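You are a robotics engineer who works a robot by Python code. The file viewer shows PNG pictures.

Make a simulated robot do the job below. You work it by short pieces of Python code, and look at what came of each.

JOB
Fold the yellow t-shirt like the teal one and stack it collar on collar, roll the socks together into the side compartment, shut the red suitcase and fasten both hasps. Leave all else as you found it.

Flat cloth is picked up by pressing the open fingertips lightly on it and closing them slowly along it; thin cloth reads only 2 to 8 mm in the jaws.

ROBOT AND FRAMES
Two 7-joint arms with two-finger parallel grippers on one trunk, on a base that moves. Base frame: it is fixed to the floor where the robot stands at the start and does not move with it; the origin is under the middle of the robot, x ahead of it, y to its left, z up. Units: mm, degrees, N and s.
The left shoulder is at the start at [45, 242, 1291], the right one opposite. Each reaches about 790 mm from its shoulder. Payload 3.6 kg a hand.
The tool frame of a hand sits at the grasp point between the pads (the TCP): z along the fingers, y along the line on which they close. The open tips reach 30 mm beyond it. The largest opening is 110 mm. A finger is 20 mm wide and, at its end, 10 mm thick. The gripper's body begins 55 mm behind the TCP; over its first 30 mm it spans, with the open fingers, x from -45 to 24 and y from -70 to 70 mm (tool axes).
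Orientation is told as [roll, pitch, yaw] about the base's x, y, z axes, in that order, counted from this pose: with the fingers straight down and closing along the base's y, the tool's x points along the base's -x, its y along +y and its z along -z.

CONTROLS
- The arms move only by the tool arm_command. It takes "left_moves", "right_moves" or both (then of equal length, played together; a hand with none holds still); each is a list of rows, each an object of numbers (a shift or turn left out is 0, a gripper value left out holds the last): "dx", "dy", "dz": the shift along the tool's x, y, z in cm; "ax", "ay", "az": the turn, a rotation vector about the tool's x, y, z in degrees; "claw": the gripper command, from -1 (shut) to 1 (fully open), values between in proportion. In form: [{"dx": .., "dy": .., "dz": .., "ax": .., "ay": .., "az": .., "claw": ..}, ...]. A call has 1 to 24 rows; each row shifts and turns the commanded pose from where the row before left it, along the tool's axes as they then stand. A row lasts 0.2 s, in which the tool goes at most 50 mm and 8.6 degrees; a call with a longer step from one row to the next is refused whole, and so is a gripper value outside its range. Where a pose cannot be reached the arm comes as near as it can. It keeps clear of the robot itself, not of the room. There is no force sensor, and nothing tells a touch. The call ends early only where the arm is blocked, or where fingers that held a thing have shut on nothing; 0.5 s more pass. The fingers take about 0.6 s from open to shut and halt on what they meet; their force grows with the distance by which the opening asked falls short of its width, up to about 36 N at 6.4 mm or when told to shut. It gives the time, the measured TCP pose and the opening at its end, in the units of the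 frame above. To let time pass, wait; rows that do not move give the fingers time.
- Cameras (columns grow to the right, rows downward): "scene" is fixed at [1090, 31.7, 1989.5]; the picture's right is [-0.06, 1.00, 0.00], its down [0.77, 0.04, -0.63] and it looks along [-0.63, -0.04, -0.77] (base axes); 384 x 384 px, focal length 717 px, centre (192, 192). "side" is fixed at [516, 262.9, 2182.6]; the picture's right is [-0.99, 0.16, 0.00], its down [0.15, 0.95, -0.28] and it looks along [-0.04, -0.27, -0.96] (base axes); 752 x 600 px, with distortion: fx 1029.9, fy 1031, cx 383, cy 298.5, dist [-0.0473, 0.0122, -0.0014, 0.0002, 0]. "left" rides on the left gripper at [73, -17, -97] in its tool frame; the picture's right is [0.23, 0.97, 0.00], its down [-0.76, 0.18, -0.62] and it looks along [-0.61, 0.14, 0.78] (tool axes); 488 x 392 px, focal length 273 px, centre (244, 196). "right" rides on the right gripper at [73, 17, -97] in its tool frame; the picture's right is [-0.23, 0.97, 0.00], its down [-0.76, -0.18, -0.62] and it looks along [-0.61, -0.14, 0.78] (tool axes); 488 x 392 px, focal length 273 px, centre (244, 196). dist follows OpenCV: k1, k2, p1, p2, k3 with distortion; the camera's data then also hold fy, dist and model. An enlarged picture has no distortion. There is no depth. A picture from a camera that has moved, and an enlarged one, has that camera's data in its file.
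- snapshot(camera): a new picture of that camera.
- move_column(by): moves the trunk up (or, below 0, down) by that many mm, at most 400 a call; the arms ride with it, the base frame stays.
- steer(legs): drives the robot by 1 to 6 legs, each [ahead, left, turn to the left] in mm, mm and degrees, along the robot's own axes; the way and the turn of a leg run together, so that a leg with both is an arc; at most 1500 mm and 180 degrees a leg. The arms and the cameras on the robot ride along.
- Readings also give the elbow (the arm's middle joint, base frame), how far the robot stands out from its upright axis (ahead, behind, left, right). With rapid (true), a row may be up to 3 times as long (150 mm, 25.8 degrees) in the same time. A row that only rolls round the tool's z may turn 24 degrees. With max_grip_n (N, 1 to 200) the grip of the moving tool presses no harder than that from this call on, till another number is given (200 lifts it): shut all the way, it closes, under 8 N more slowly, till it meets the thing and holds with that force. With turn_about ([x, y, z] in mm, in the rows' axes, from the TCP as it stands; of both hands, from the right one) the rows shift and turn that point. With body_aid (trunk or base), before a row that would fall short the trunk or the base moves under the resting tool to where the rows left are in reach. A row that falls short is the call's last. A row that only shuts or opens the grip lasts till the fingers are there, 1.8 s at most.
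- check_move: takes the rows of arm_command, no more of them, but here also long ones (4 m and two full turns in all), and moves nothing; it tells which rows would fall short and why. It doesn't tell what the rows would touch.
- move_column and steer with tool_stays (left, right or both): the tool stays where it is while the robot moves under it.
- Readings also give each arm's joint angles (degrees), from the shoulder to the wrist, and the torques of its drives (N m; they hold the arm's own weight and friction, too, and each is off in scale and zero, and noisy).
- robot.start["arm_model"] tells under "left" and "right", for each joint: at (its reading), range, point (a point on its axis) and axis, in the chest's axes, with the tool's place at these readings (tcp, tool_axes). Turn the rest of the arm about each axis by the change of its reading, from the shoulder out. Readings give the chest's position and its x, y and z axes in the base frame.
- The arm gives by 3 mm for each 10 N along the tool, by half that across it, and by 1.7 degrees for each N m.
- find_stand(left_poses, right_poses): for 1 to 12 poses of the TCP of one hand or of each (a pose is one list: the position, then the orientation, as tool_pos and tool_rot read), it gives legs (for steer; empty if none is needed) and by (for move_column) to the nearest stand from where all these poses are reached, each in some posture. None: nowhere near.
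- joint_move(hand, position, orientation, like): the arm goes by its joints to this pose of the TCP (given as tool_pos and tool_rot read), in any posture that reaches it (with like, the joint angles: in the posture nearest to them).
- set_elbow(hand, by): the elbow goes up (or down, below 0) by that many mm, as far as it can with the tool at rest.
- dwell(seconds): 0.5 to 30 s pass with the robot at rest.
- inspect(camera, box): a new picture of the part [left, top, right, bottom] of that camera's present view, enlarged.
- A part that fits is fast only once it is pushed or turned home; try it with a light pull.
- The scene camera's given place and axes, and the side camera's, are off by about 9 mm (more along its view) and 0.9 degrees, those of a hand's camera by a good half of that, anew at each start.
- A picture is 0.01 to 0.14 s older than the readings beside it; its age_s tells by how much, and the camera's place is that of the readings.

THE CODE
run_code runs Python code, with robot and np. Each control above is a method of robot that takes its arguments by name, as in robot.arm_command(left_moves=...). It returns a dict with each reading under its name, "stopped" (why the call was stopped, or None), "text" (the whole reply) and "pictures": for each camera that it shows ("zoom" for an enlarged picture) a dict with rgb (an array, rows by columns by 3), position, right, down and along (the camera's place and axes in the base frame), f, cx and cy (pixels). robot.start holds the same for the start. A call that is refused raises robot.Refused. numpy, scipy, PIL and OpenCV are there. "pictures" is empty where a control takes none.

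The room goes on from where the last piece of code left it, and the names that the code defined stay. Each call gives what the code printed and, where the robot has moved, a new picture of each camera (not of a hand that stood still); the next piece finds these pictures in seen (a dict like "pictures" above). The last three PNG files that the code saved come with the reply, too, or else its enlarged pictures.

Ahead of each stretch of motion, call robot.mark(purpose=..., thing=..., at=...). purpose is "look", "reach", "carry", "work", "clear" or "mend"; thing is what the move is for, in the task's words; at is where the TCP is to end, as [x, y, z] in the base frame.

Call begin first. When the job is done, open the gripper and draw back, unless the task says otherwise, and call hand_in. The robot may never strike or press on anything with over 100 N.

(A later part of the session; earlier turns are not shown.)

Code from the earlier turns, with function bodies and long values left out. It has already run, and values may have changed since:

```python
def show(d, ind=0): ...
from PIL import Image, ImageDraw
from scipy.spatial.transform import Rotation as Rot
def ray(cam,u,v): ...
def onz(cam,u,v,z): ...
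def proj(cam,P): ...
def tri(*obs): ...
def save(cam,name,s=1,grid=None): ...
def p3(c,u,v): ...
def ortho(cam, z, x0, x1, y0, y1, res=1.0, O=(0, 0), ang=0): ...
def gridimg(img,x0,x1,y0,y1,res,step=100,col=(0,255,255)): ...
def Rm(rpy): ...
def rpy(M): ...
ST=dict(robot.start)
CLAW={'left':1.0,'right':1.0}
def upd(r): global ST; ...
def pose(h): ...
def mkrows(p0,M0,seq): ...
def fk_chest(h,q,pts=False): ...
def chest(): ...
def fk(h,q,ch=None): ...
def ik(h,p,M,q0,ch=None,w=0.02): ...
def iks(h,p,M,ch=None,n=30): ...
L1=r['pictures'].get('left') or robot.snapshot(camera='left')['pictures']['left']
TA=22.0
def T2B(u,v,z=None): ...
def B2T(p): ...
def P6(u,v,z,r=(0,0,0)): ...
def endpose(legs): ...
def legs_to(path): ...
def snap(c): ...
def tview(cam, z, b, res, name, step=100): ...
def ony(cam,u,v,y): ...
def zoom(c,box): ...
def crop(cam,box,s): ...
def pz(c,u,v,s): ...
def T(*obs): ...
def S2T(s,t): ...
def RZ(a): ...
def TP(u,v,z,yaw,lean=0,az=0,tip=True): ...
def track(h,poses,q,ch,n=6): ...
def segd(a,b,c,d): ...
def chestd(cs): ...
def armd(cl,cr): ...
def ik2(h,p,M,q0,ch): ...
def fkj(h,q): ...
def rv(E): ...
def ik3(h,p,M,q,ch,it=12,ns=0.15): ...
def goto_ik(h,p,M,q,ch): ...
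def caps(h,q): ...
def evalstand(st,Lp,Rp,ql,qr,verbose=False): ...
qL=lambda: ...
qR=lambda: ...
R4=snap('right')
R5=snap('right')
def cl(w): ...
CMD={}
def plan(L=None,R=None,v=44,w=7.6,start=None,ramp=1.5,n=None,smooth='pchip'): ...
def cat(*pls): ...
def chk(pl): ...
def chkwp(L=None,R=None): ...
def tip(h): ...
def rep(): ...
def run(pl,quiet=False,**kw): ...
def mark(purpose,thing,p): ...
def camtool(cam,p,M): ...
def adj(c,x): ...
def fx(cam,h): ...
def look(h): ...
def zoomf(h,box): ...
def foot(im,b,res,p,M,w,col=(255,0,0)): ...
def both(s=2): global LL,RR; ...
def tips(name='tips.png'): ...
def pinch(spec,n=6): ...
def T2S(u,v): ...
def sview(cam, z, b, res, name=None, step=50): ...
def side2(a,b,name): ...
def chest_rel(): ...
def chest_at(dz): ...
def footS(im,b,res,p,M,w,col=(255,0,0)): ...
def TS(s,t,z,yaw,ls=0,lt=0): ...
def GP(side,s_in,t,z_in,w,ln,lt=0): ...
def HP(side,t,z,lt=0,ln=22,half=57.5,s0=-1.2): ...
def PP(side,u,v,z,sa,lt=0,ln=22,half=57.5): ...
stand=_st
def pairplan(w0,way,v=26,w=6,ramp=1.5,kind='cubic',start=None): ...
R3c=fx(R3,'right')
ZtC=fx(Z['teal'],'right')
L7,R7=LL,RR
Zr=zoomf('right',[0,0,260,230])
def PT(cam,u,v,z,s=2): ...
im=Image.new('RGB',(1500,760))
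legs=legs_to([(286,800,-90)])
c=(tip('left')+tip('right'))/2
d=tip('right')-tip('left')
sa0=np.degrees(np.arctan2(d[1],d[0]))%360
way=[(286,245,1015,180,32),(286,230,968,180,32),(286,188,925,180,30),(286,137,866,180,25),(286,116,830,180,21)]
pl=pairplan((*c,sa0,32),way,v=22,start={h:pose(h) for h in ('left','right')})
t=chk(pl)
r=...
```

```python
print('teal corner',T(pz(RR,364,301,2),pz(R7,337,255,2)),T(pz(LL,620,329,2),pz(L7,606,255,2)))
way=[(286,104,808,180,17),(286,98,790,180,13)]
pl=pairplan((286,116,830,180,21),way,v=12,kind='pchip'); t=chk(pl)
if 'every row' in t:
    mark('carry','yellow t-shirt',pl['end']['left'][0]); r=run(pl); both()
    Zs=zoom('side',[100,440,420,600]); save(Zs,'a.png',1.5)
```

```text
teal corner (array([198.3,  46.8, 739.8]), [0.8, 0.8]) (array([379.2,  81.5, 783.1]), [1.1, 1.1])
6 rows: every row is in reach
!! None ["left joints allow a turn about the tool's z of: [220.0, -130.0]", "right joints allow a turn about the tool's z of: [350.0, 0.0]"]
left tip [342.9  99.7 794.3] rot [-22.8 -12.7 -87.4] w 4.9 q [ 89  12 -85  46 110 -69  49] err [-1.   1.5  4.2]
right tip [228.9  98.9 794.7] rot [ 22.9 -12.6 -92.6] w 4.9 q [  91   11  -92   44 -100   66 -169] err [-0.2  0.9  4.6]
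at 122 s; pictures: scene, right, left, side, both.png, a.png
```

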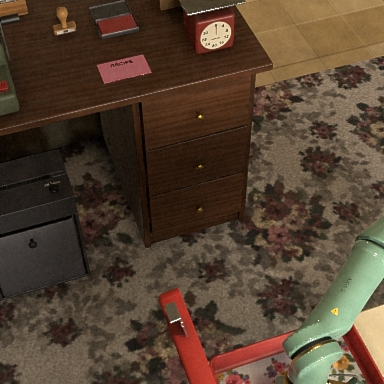

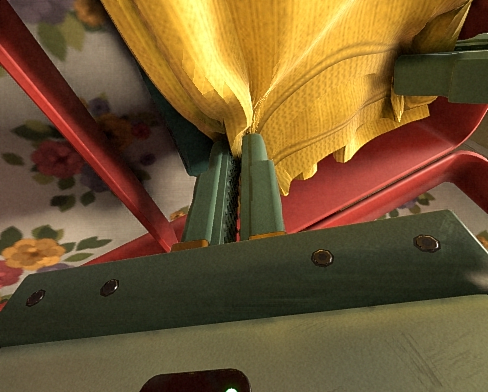

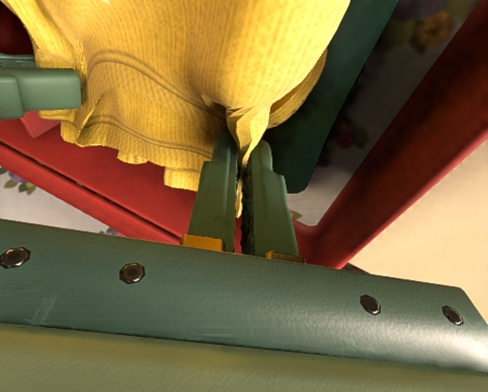

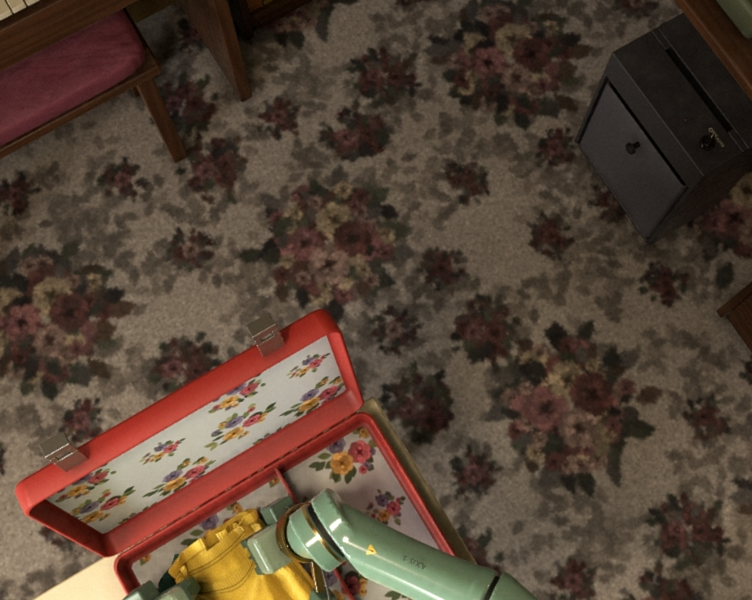

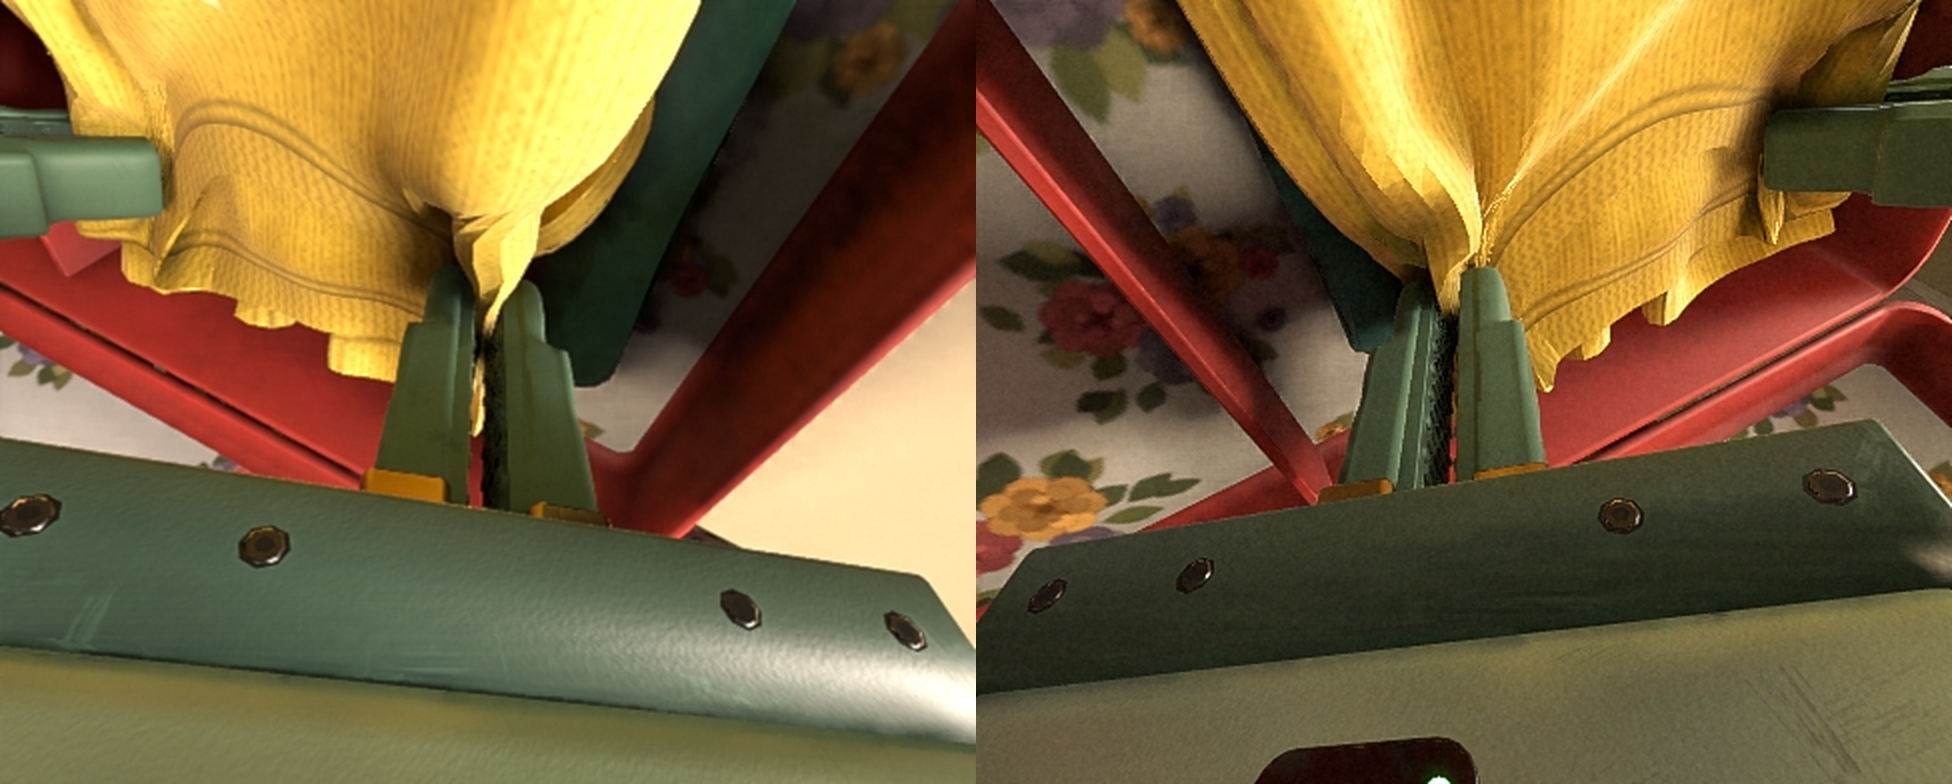

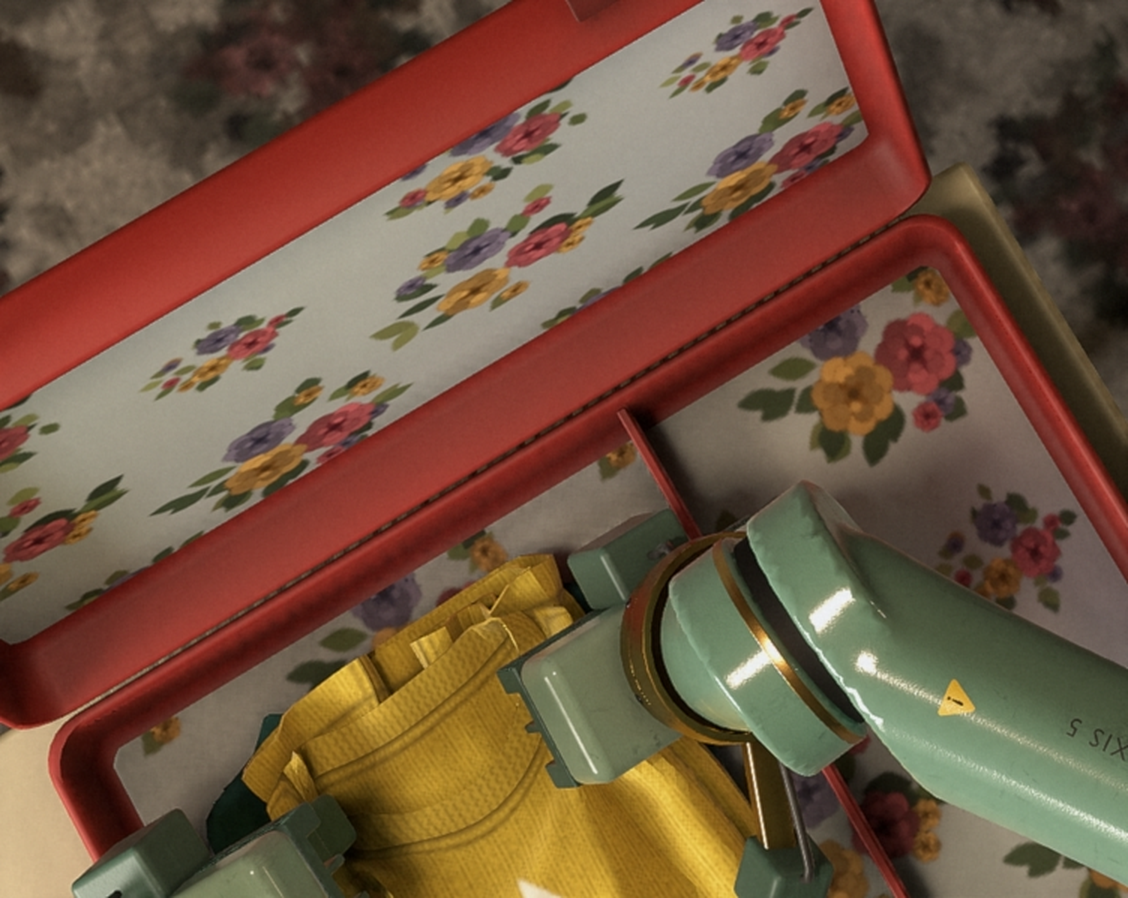

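```python
def RP(side,z_in,w,ln,lt,v=99,u_in=50.5):
    half=u_in+w/2*np.cos(np.radians(ln))
    return (*PP(side,286,v,z_in-w/2*np.sin(np.radians(ln)),180,lt,ln,half),w)
def seqs(sd): return [RP(sd,799,12,20,15),RP(sd,801,26,14,17),RP(sd,802,42,10,19),RP(sd,830,44,10,20,v=104)]
Lp=seqs(-1)+[(*TP(360,280,950,-80,8,90),36)]; Rp=seqs(1)+[(*TP(170,280,950,-105,8,90),36)]
pl=plan(Lp,Rp,v=[6,6,6,22,44],w=6,start=CMD); t=chk(pl)
if 'every row' in t:
    mark('clear','yellow t-shirt',Lp[-1][0]); r=run(pl); both()
    Zs=zoom('side',[100,440,420,600]); save(Zs,'a.png',1.5)
    b1=(130,450,0,330); side2(tview(LL,805,b1,0.5,None,50),tview(RR,805,b1,0.5,None,50),'s.png')
```

```text
13 rows: every row is in reach
!! None ["left joints allow a turn about the tool's z of: [320.0, -90.0]", "right joints allow a turn about the tool's z of: [320.0, -50.0]"]
left tip [360.4 280.3 950.4] rot [ -1.4  -7.9 -79.9] w 36.2 q [ 122   24 -103  101  127  -96  114] err [0.3 0.5 0.4]
right tip [169.7 280.4 950.1] rot [   2.3   -7.9 -105.3] w 37.9 q [ 122   30 -103  104 -112   96 -122] err [-0.6  0.3  0.1]
at 125 s; pictures: scene, right, left, side, both.png, a.png, s.png
```

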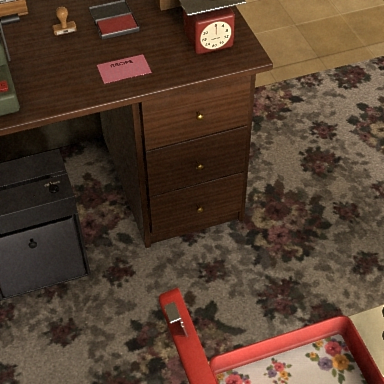

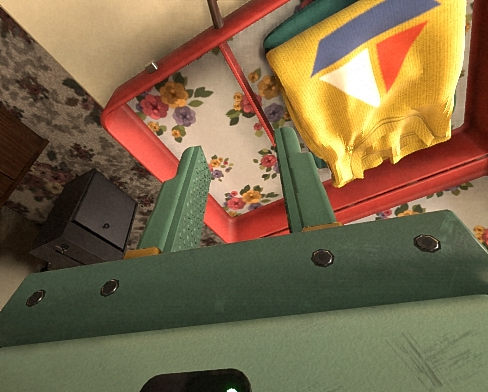

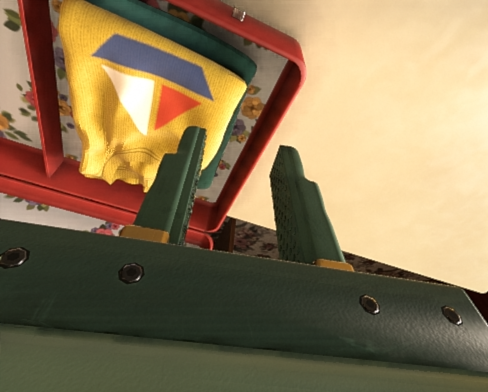

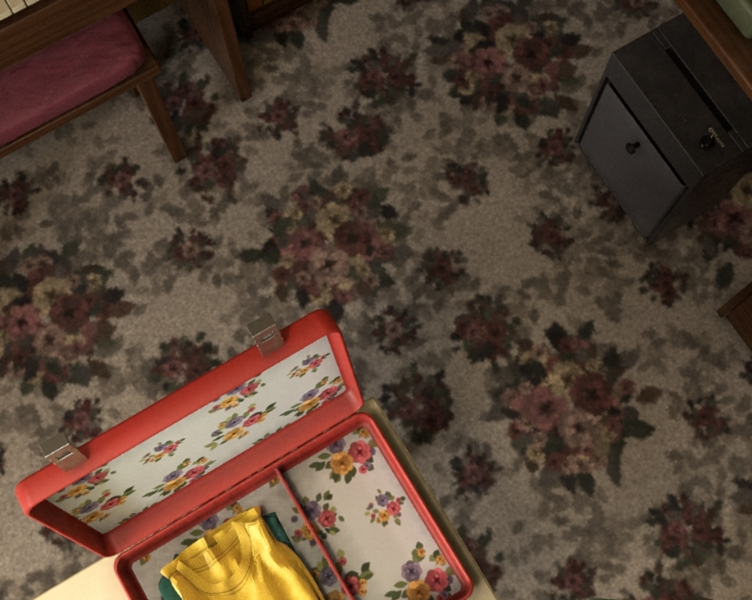

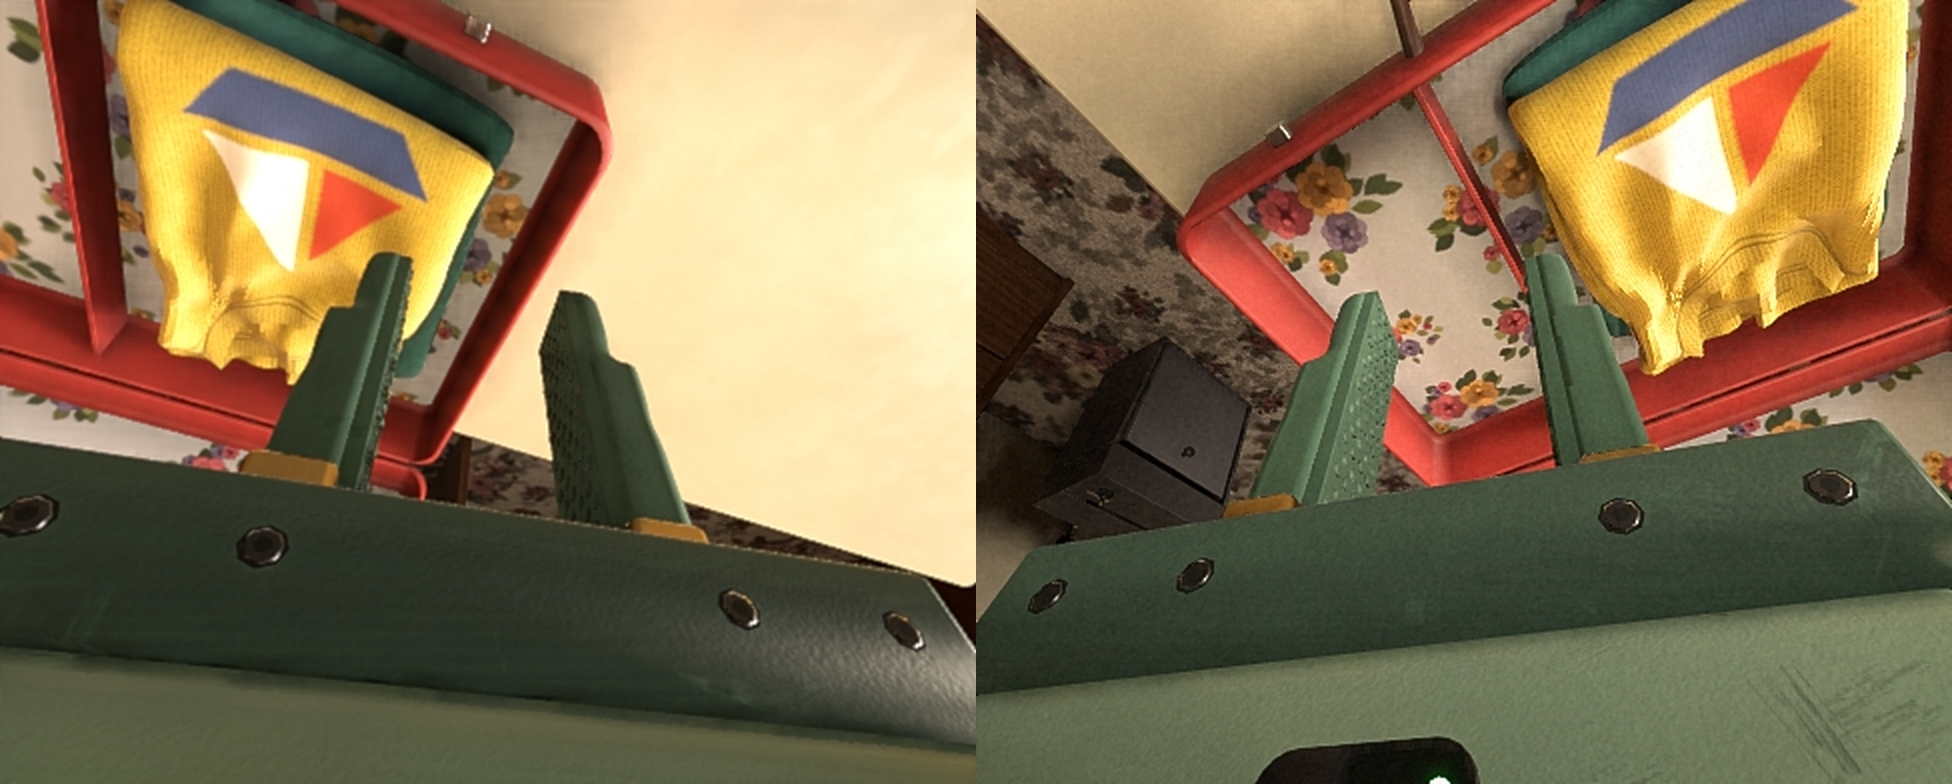

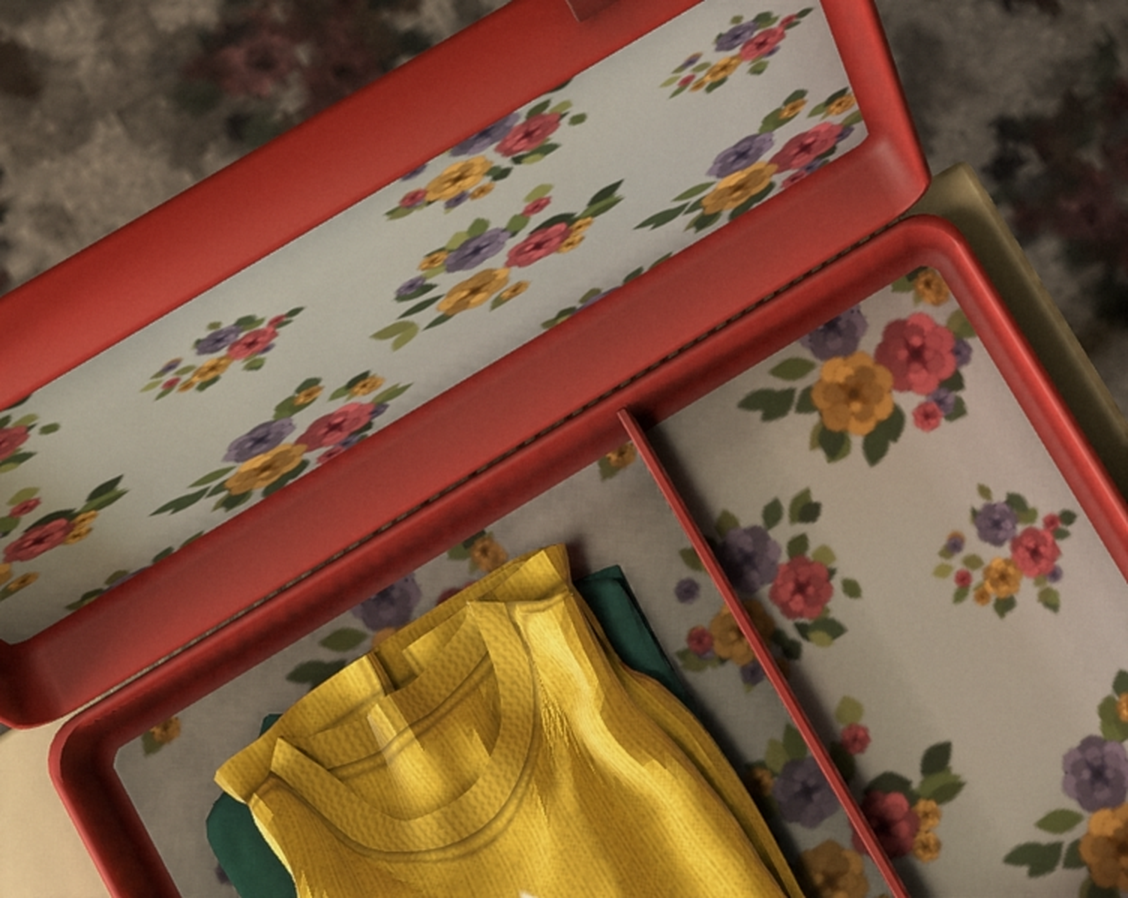

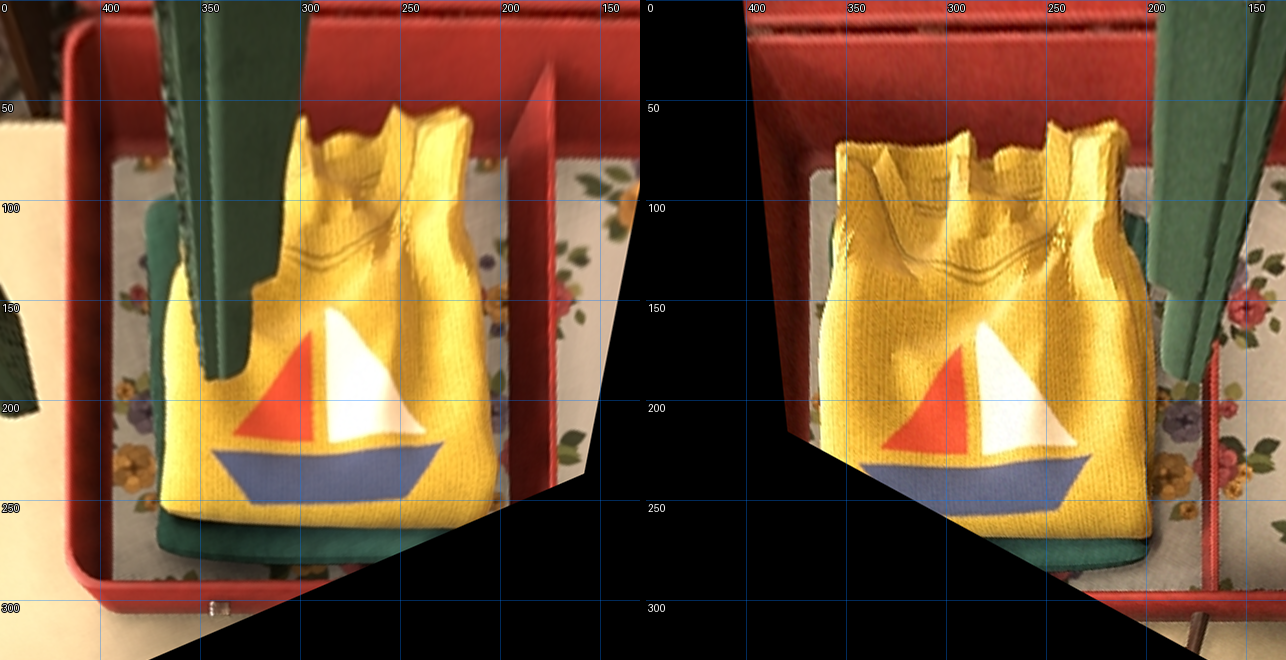

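```python
rep()
Zl=zoomf('left',[40,0,270,200]); Zr=zoomf('right',[250,0,488,200])
side2(Image.fromarray(Zl['rgb']).resize((976,784),Image.LANCZOS),Image.fromarray(Zr['rgb']).resize((976,784),Image.LANCZOS),'a.png')
print('sail apex',T(pz(LL,292,270,2),pz(RR,756,214,2)))
print('white corner',T(pz(LL,203,130,2),pz(RR,639,157,2)))
print('red corner',T(pz(LL,402,207,2),pz(RR,855,42,2)))
print('hull',T(pz(LL,232,68,2),pz(RR,638,90,2)))
print('hem corner',T(pz(LL,160,343,2),pz(RR,671,372,2)))
```

```text
left tip [360.4 280.3 950.4] rot [ -1.4  -7.9 -79.9] w 36.2 q [ 122   24 -103  101  127  -96  114] err [0.3 0.5 0.4]
right tip [169.7 280.4 950.1] rot [   2.3   -7.9 -105.3] w 37.9 q [ 122   30 -103  104 -112   96 -122] err [-0.6  0.3  0.1]
sail apex (array([285.5, 149.6, 795.3]), [2.5, 2.5])
white corner (array([235.9, 216.1, 800.2]), [2.7, 2.7])
red corner (array([333.7, 220.3, 805.1]), [2.9, 2.9])
hull (array([245. , 245.5, 794.5]), [1.4, 1.4])
hem corner (array([212. ,  53.9, 796.9]), [1.9, 1.9])
at 125 s; pictures: a.png
```

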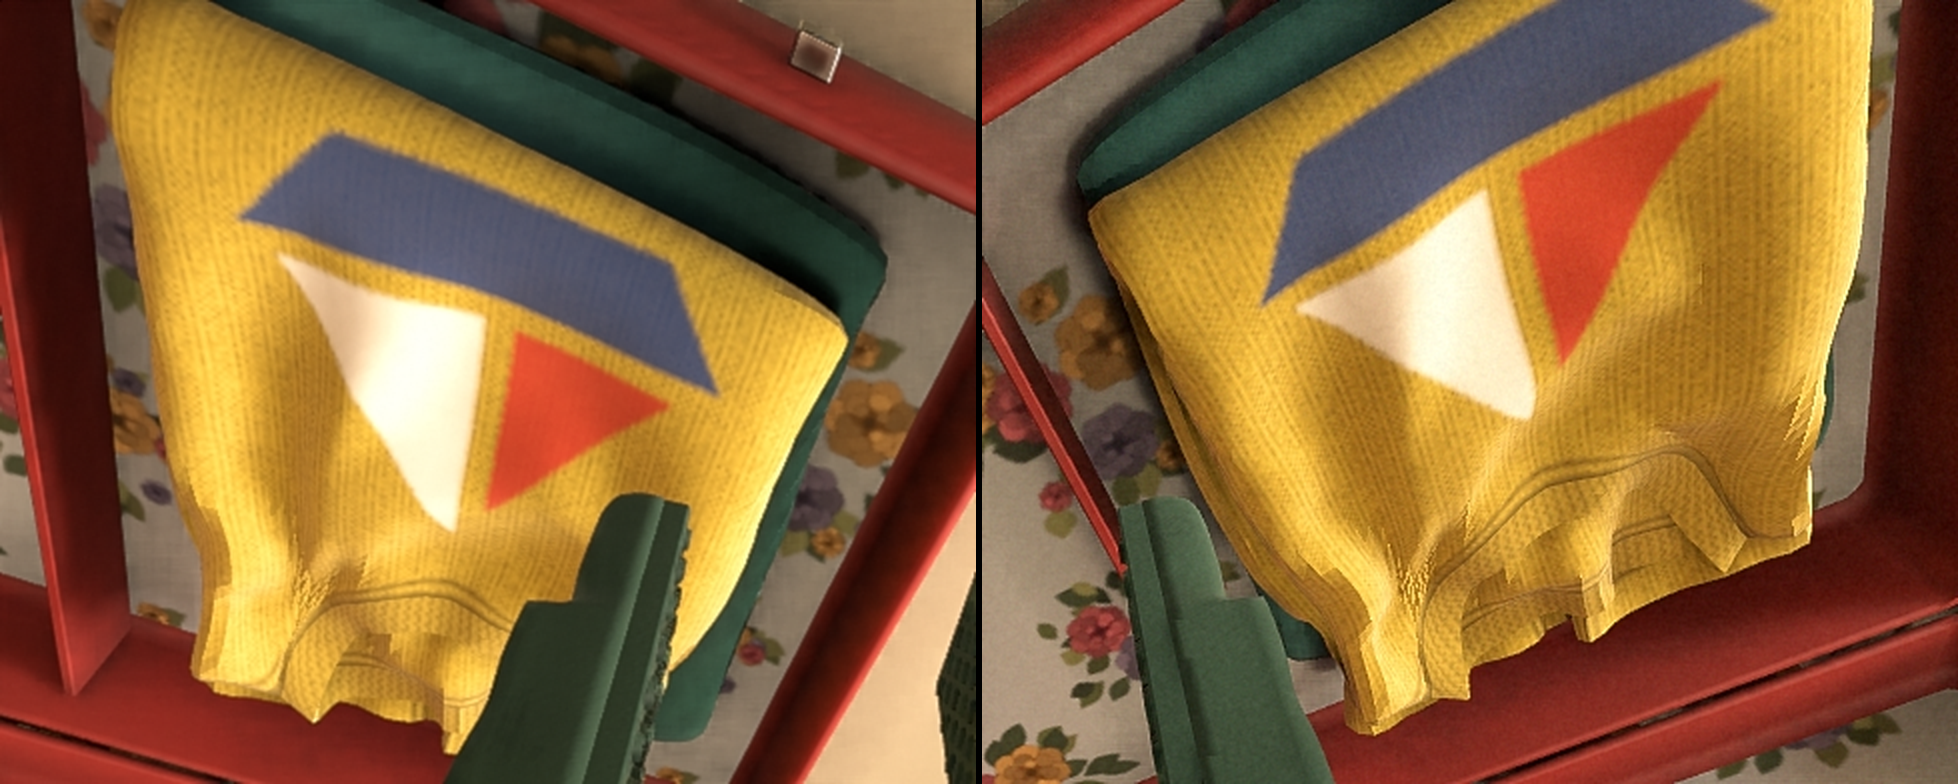

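```python
Lp=[(*TP(290,135,845,-90,18,90),78),(*TP(284,107,806,-90,20,90),78),(*TP(284,107,792,-90,20,90),78)]
pl=plan(Lp,v=[44,22,7],start=CMD); t=chk(pl)
if 'every row' in t:
    mark('work','yellow t-shirt',Lp[-1][0]); r=run(pl); both()
```

```text
11 rows: every row is in reach
!! None ["left joints allow a turn about the tool's z of: [240.0, -100.0]"]
left tip [283.4 107.6 797. ] rot [  0.1 -20.1 -89.9] w 78.2 q [  95   -5 -100   41   98  -76   74] err [-0.9  0.4  5. ]
right tip [170.3 281.1 949.8] rot [   2.3   -7.7 -105.2] w 37.9 q [ 122   30 -103  104 -112   96 -122] err [-0.3  1.1 -0.2]
at 127 s; pictures: scene, left, side, both.png
```

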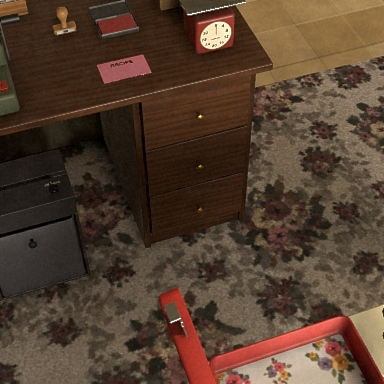

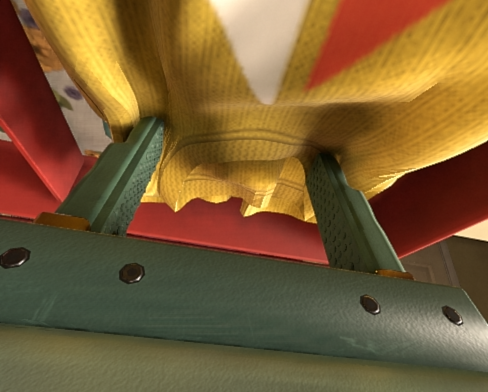

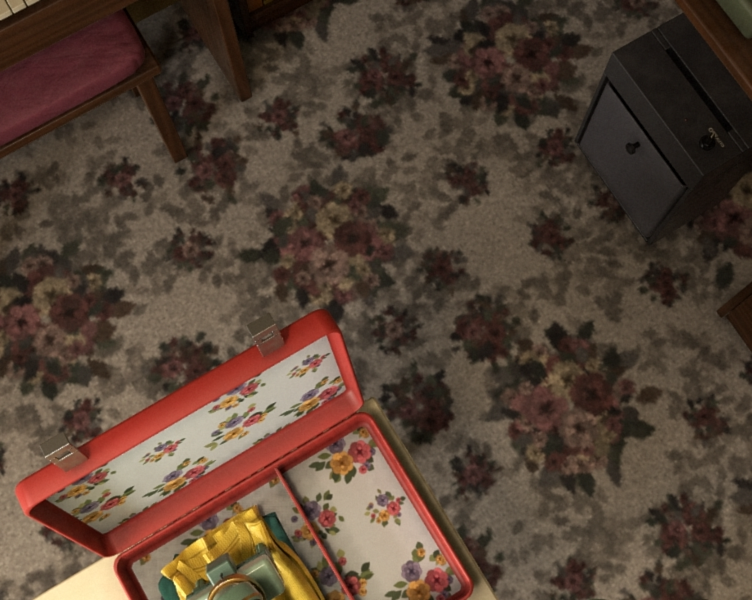

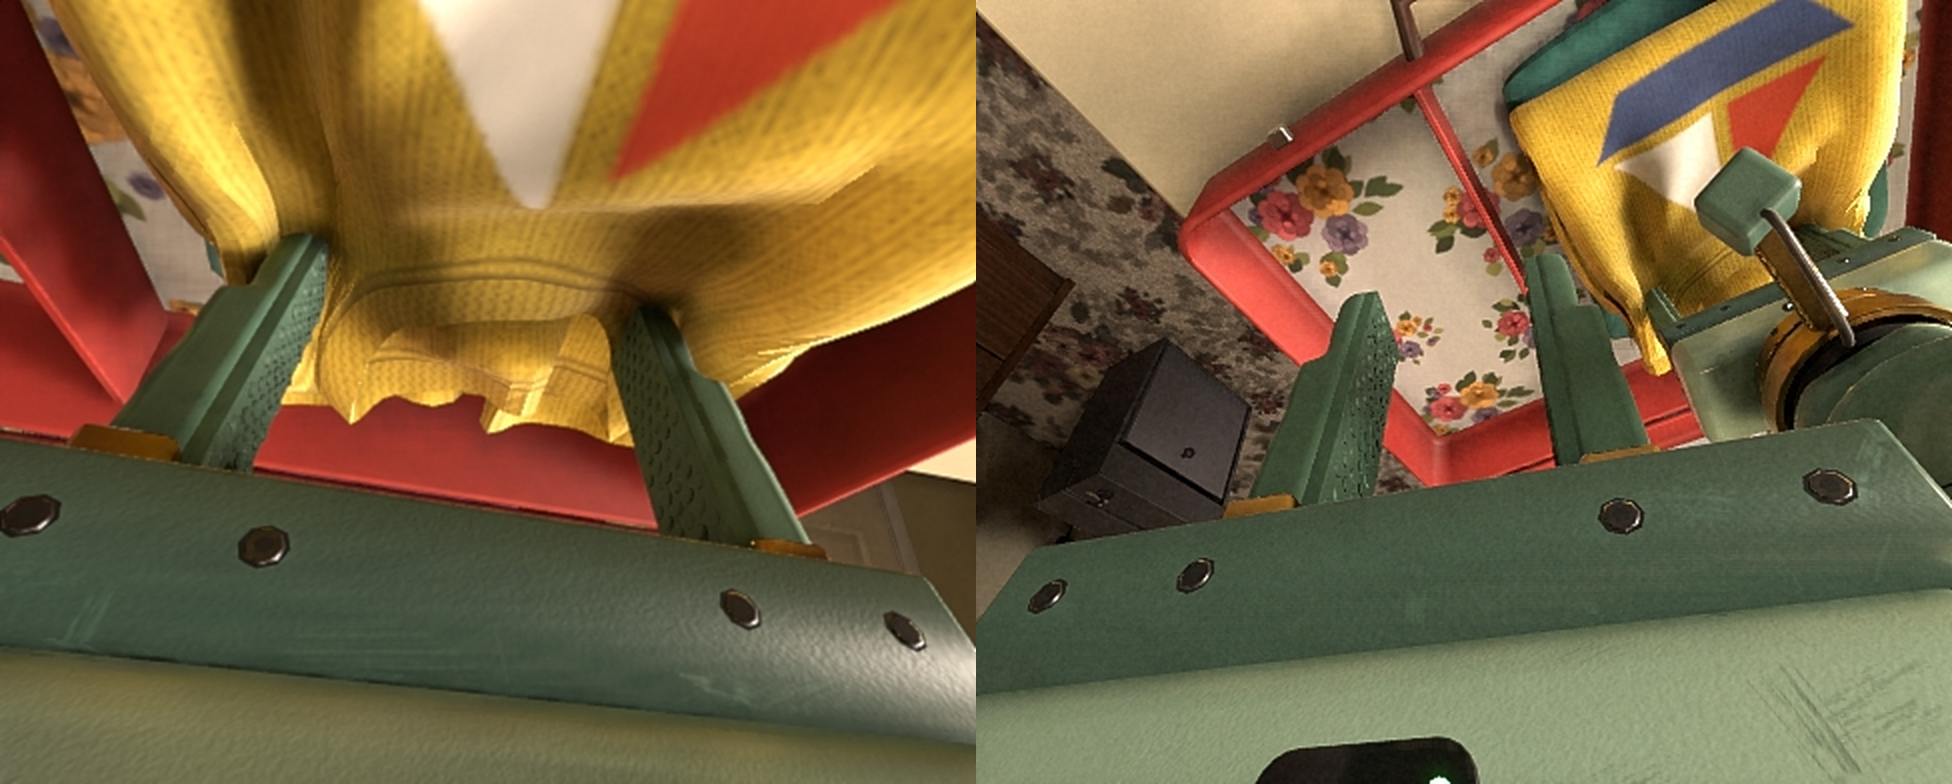

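```python
pl1=plan([(*TP(284,107,795,-90,20,90),80),(*TP(284,107,795,-90,20,90),106)],v=3,start=CMD,n=6,ramp=0.1)
pl1=dict(rows={'left':mkrows(*CMD['left'],[(*TP(284,107,795,-90,20,90),cl(w)) for w in (78,84,90,96,101,106)])},end={'left':TP(284,107,795,-90,20,90)},claw={'left':cl(106)},n=6)
CLAW['left']=cl(106)
pl2=plan([(*TP(286,115,835,-90,19,90),106),(*TP(372,300,940,-70,5,90),34)],v=[22,44],start=pl1['end'])
pl=cat(pl1,pl2); t=chk(pl)
if 'every row' in t:
    mark('work','yellow t-shirt',pl1['end']['left'][0]); r=run(pl1,quiet=True); print(ST['left_gripper_width'])
    mark('clear','yellow t-shirt',pl2['end']['left'][0]); r=run(pl2); both()
    Zs=zoom('side',[100,440,420,600]); save(Zs,'a.png',1.5)
    b1=(130,450,0,330); side2(tview(LL,800,b1,0.5,None,50),tview(RR,800,b1,0.5,None,50),'s.png')
```

```text
16 rows: every row is in reach
!! None ["left joints allow a turn about the tool's z of: [240.0, -100.0]"]
105.1
!! None ["left joints allow a turn about the tool's z of: [330.0, -80.0]"]
left tip [371.6 300.3 940.2] rot [ -1.6  -4.6 -69.8] w 33.8 q [ 120   27 -103  104  129  -97  125] err [-0.6  0.1  0.2]
right tip [170.2 280.5 949.5] rot [   2.3   -7.7 -105.3] w 37.9 q [ 122   30 -103  104 -112   96 -122] err [-0.1  0.5 -0.5]
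at 131 s; pictures: scene, left, side, both.png, a.png, s.png
```

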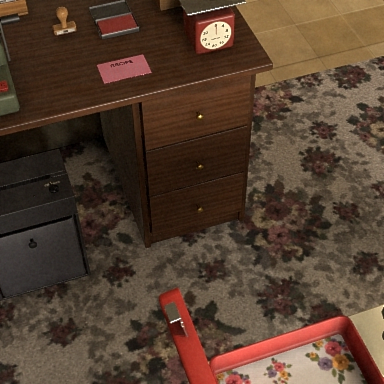

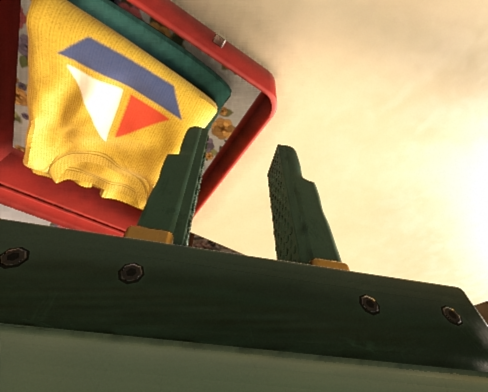

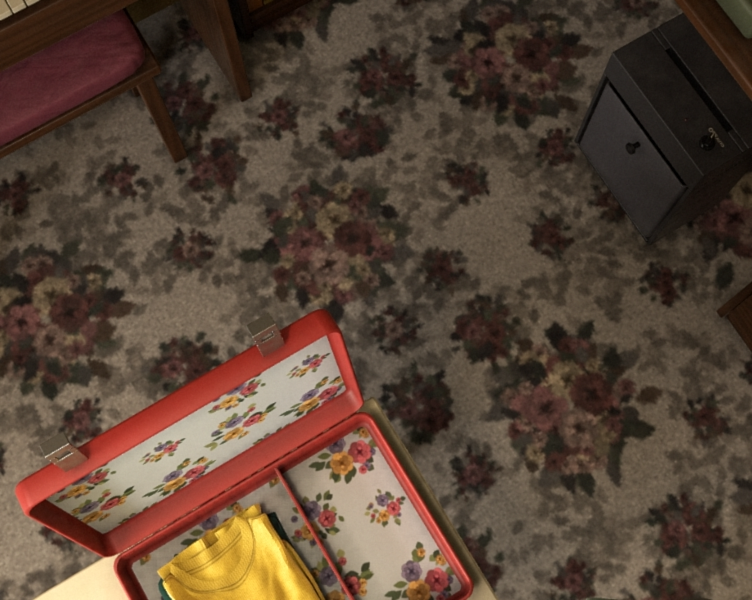

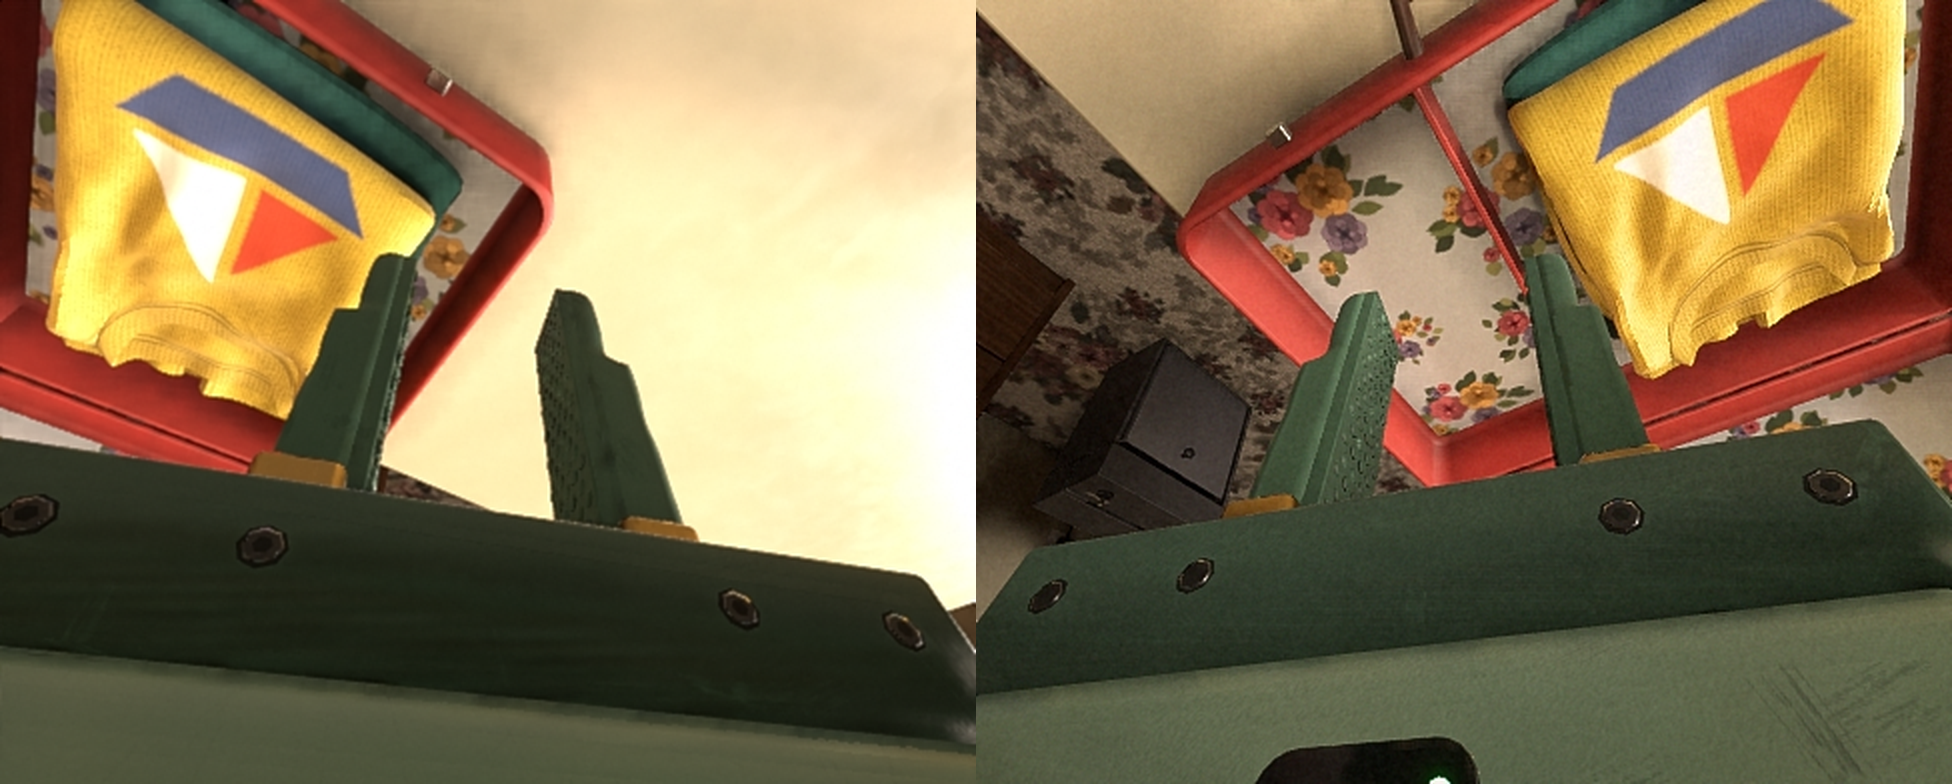

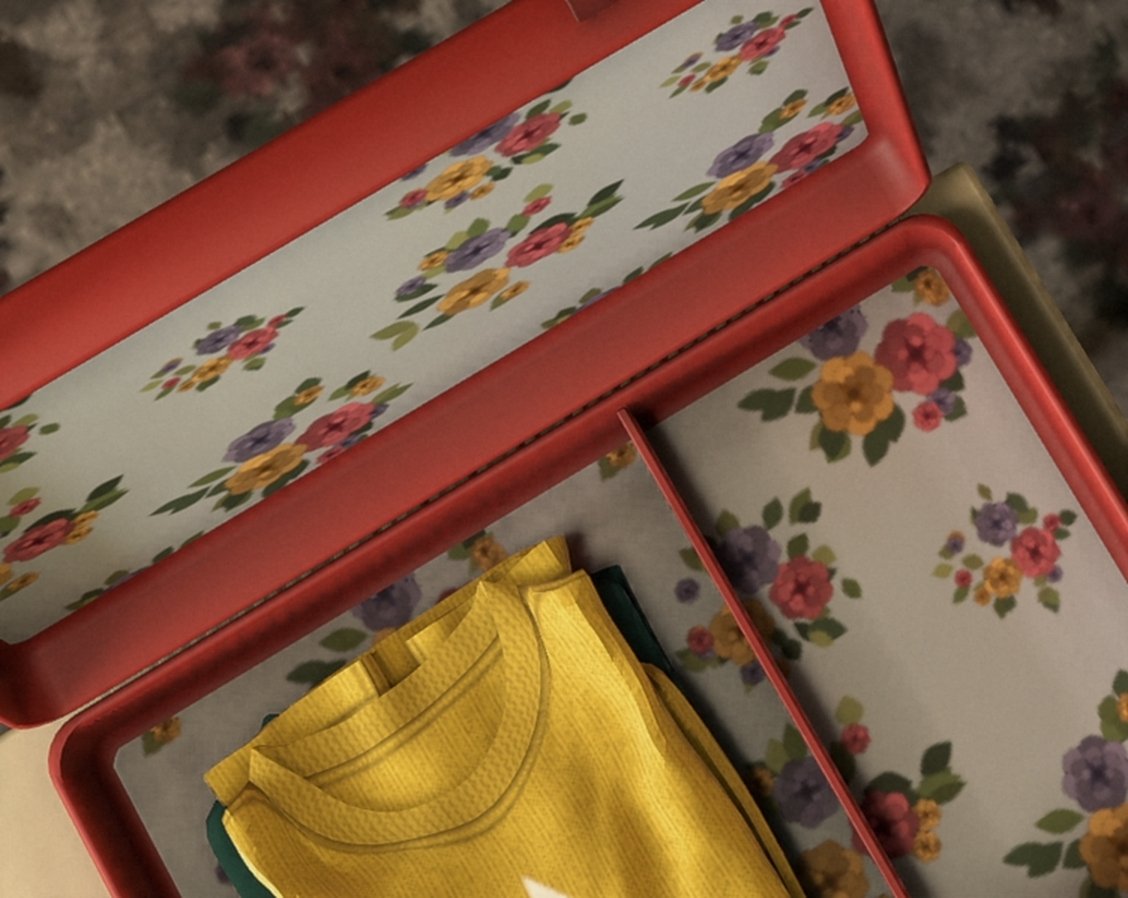

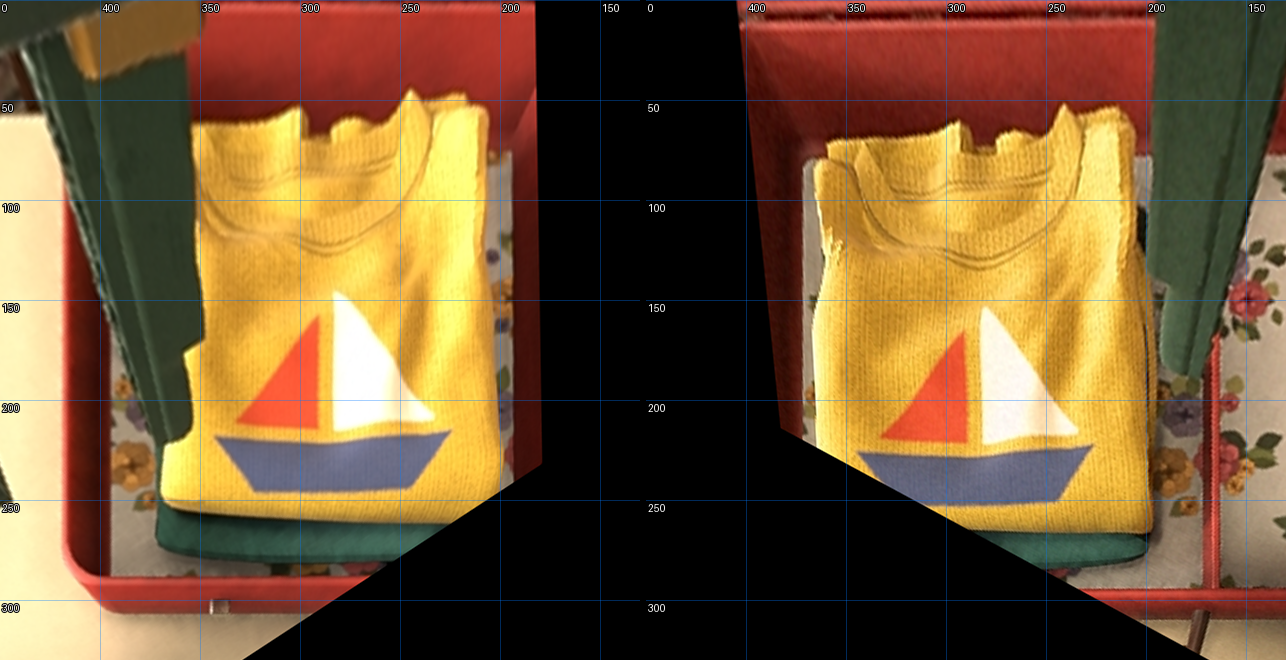

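```python
def unit(b,p=0): return np.array([np.cos(np.radians(b+TA))*np.cos(np.radians(p)),np.sin(np.radians(b+TA))*np.cos(np.radians(p)),-np.sin(np.radians(p))])
def SP(tipT,b,p,roll):
    """fingers point along table bearing b, pitched down by p; roll 0 = camera underneath"""
    z=unit(b,p); yv=unit(b+90); x=np.cross(yv,z); M=np.array([x,yv,z]).T@Rot.from_euler('z',roll,degrees=True).as_matrix()
    return T2B(*tipT)-30*z,M
def ORB(cT,b,ang,d,hang):
    """left tips at distance d from the axis point cT, at ang from straight up toward the left; hand turned by hang"""
    a=unit(b); Rr=Rot.from_rotvec(-a*np.radians(ang)).as_matrix(); Rh=Rot.from_rotvec(-a*np.radians(hang)).as_matrix()
    M=Rh@Rm([0,0,b+TA]); p=T2B(*cT)+Rr@np.array([0,0,d]); return p-30*M[:,2],M
print(rpy(RZ(-TA)@SP((250,400,930),-60,90,0)[1]))
def simwind(st,b,c,verbose=False,p0=35,r0=0):
    ch=stand(*st); ql,qr=qL(),qR(); out=[]
    cT=np.array(c,float); ax=np.array([np.cos(np.radians(b)),np.sin(np.radians(b)),0]); tp=cT+15*ax
    seqL=[ORB(cT,b,0,250,0)]*2; seqR=[SP(tp-70*ax+[0,0,40],b,p0,r0),SP(tp,b,0,r0)]
    for k,(ang,d,hg) in enumerate([(0,220,0),(10,190,5),(30,160,20),(55,130,45),(80,105,65),(105,85,85),(130,70,100)]):
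        seqL.append(ORB(cT,b,ang,d,hg)); seqR.append(SP(tp,b,0,r0+45*(k+1)))
    for a,b_ in zip(seqL,seqR):
        ql,e1,m1=goto_ik('left',*a,ql,ch); qr,e2,m2=goto_ik('right',*b_,qr,ch)
        cl_,cr=caps('left',ql),caps('right',qr); out.append((e1,e2,m1,m2,min(chestd(cl_),chestd(cr)),armd(cl_[:-1],cr[:-1])))
        if verbose: print(ql.round(),round(e1),qr.round(),round(e2),np.round(out[-1][4:]), B2T(ch[0]+ch[1]@fkj('left',ql)[2][3]).round(),B2T(ch[0]+ch[1]@fkj('right',qr)[2][3]).round())
    o=np.array(out); return 'err %.0f %.0f margin %.0f %.0f chest %.0f arms %.0f  j7 start %.0f'%(*o[:,:2].max(0),*o[:,2:].min(0),0)
for dz in (-180,-60,40):
  for b in (-80,-60,-45):
    print(dz,b,simwind((250,915,-90,dz),b,(240,400,920)))
simwind((250,915,-90,-60),-60,(240,400,920),True)
```

```text
[  0.   0. -60.]
-180 -80 err 21 153 margin 0 0 chest 21 arms 54  j7 start 0
-180 -60 err 21 204 margin 0 0 chest -77 arms 95  j7 start 0
-180 -45 err 21 13 margin 0 0 chest 30 arms 95  j7 start 0
-60 -80 err 0 167 margin 13 0 chest -102 arms 34  j7 start 0
-60 -60 err 0 109 margin 12 0 chest -24 arms 95  j7 start 0
-60 -45 err 0 4 margin 10 0 chest 89 arms 95  j7 start 0
40 -80 err 43 257 margin 3 0 chest 54 arms 10  j7 start 0
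40 -60 err 0 115 margin 24 0 chest 68 arms 95  j7 start 0
40 -45 err 0 31 margin 19 0 chest 65 arms 95  j7 start 0
[ 120.    2.  -96.   63.  152. -119.  131.] 0 [ 115.   30. -130.  127. -164.   62.  -97.] 70 [152. 137.] [ 475.  563. 1348.] [-129.  580. 1300.]
[ 117.    2.  -91.   63.  150. -123.  134.] 0 [  16.   25.  -32.  110. -164.   35. -172.] 109 [163. 272.] [ 476.  558. 1336.] [-111.  781.  949.]
[ 112.    4.  -88.   66.  145. -122.  136.] 0 [   5.    3.  -27.   99. -157.    8. -160.] 0 [ 38. 248.] [ 482.  550. 1311.] [  6. 835. 917.]
[ 106.   15.  -86.   84.  135. -113.  138.] 0 [   4.   -1.  -23.   99. -136.   11. -141.] 0 [ 18. 202.] [ 544.  549. 1283.] [ 25. 844. 917.]
[ 93.  34. -78. 109. 114. -97. 135.] 0 [   2.   -5.  -19.   99. -126.   16. -113.] 0 [ -6. 169.] [ 641.  578. 1215.] [ 47. 852. 919.]
[ 64.  52. -67. 124.  81. -62. 116.] 0 [   1.   -8.  -16.   99. -124.   19.  -74.] 0 [-19. 160.] [ 720.  668. 1122.] [ 59. 856. 921.]
[ 44.  55. -66. 118.  66. -23.  90.] 0 [   1.   -9.  -16.   99. -123.   20.  -31.] 0 [-22. 130.] [ 731.  723. 1076.] [ 63. 857. 921.]
[ 58.  48. -99.  99.  54.  30.  75.] 0 [   1.   -9.  -16.   99. -123.   20.   14.] 0 [-23. 144.] [ 704.  677. 1080.] [ 63. 857. 921.]
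[  52.   34. -100.   77.   38.   58.   75.] 0 [   1.   -9.  -15.   99. -123.   20.   59.] 0 [-24.  95.] [ 644.  663. 1032.] [ 64. 857. 922.]
at 131 s; pictures: none, as the robot has not moved
```

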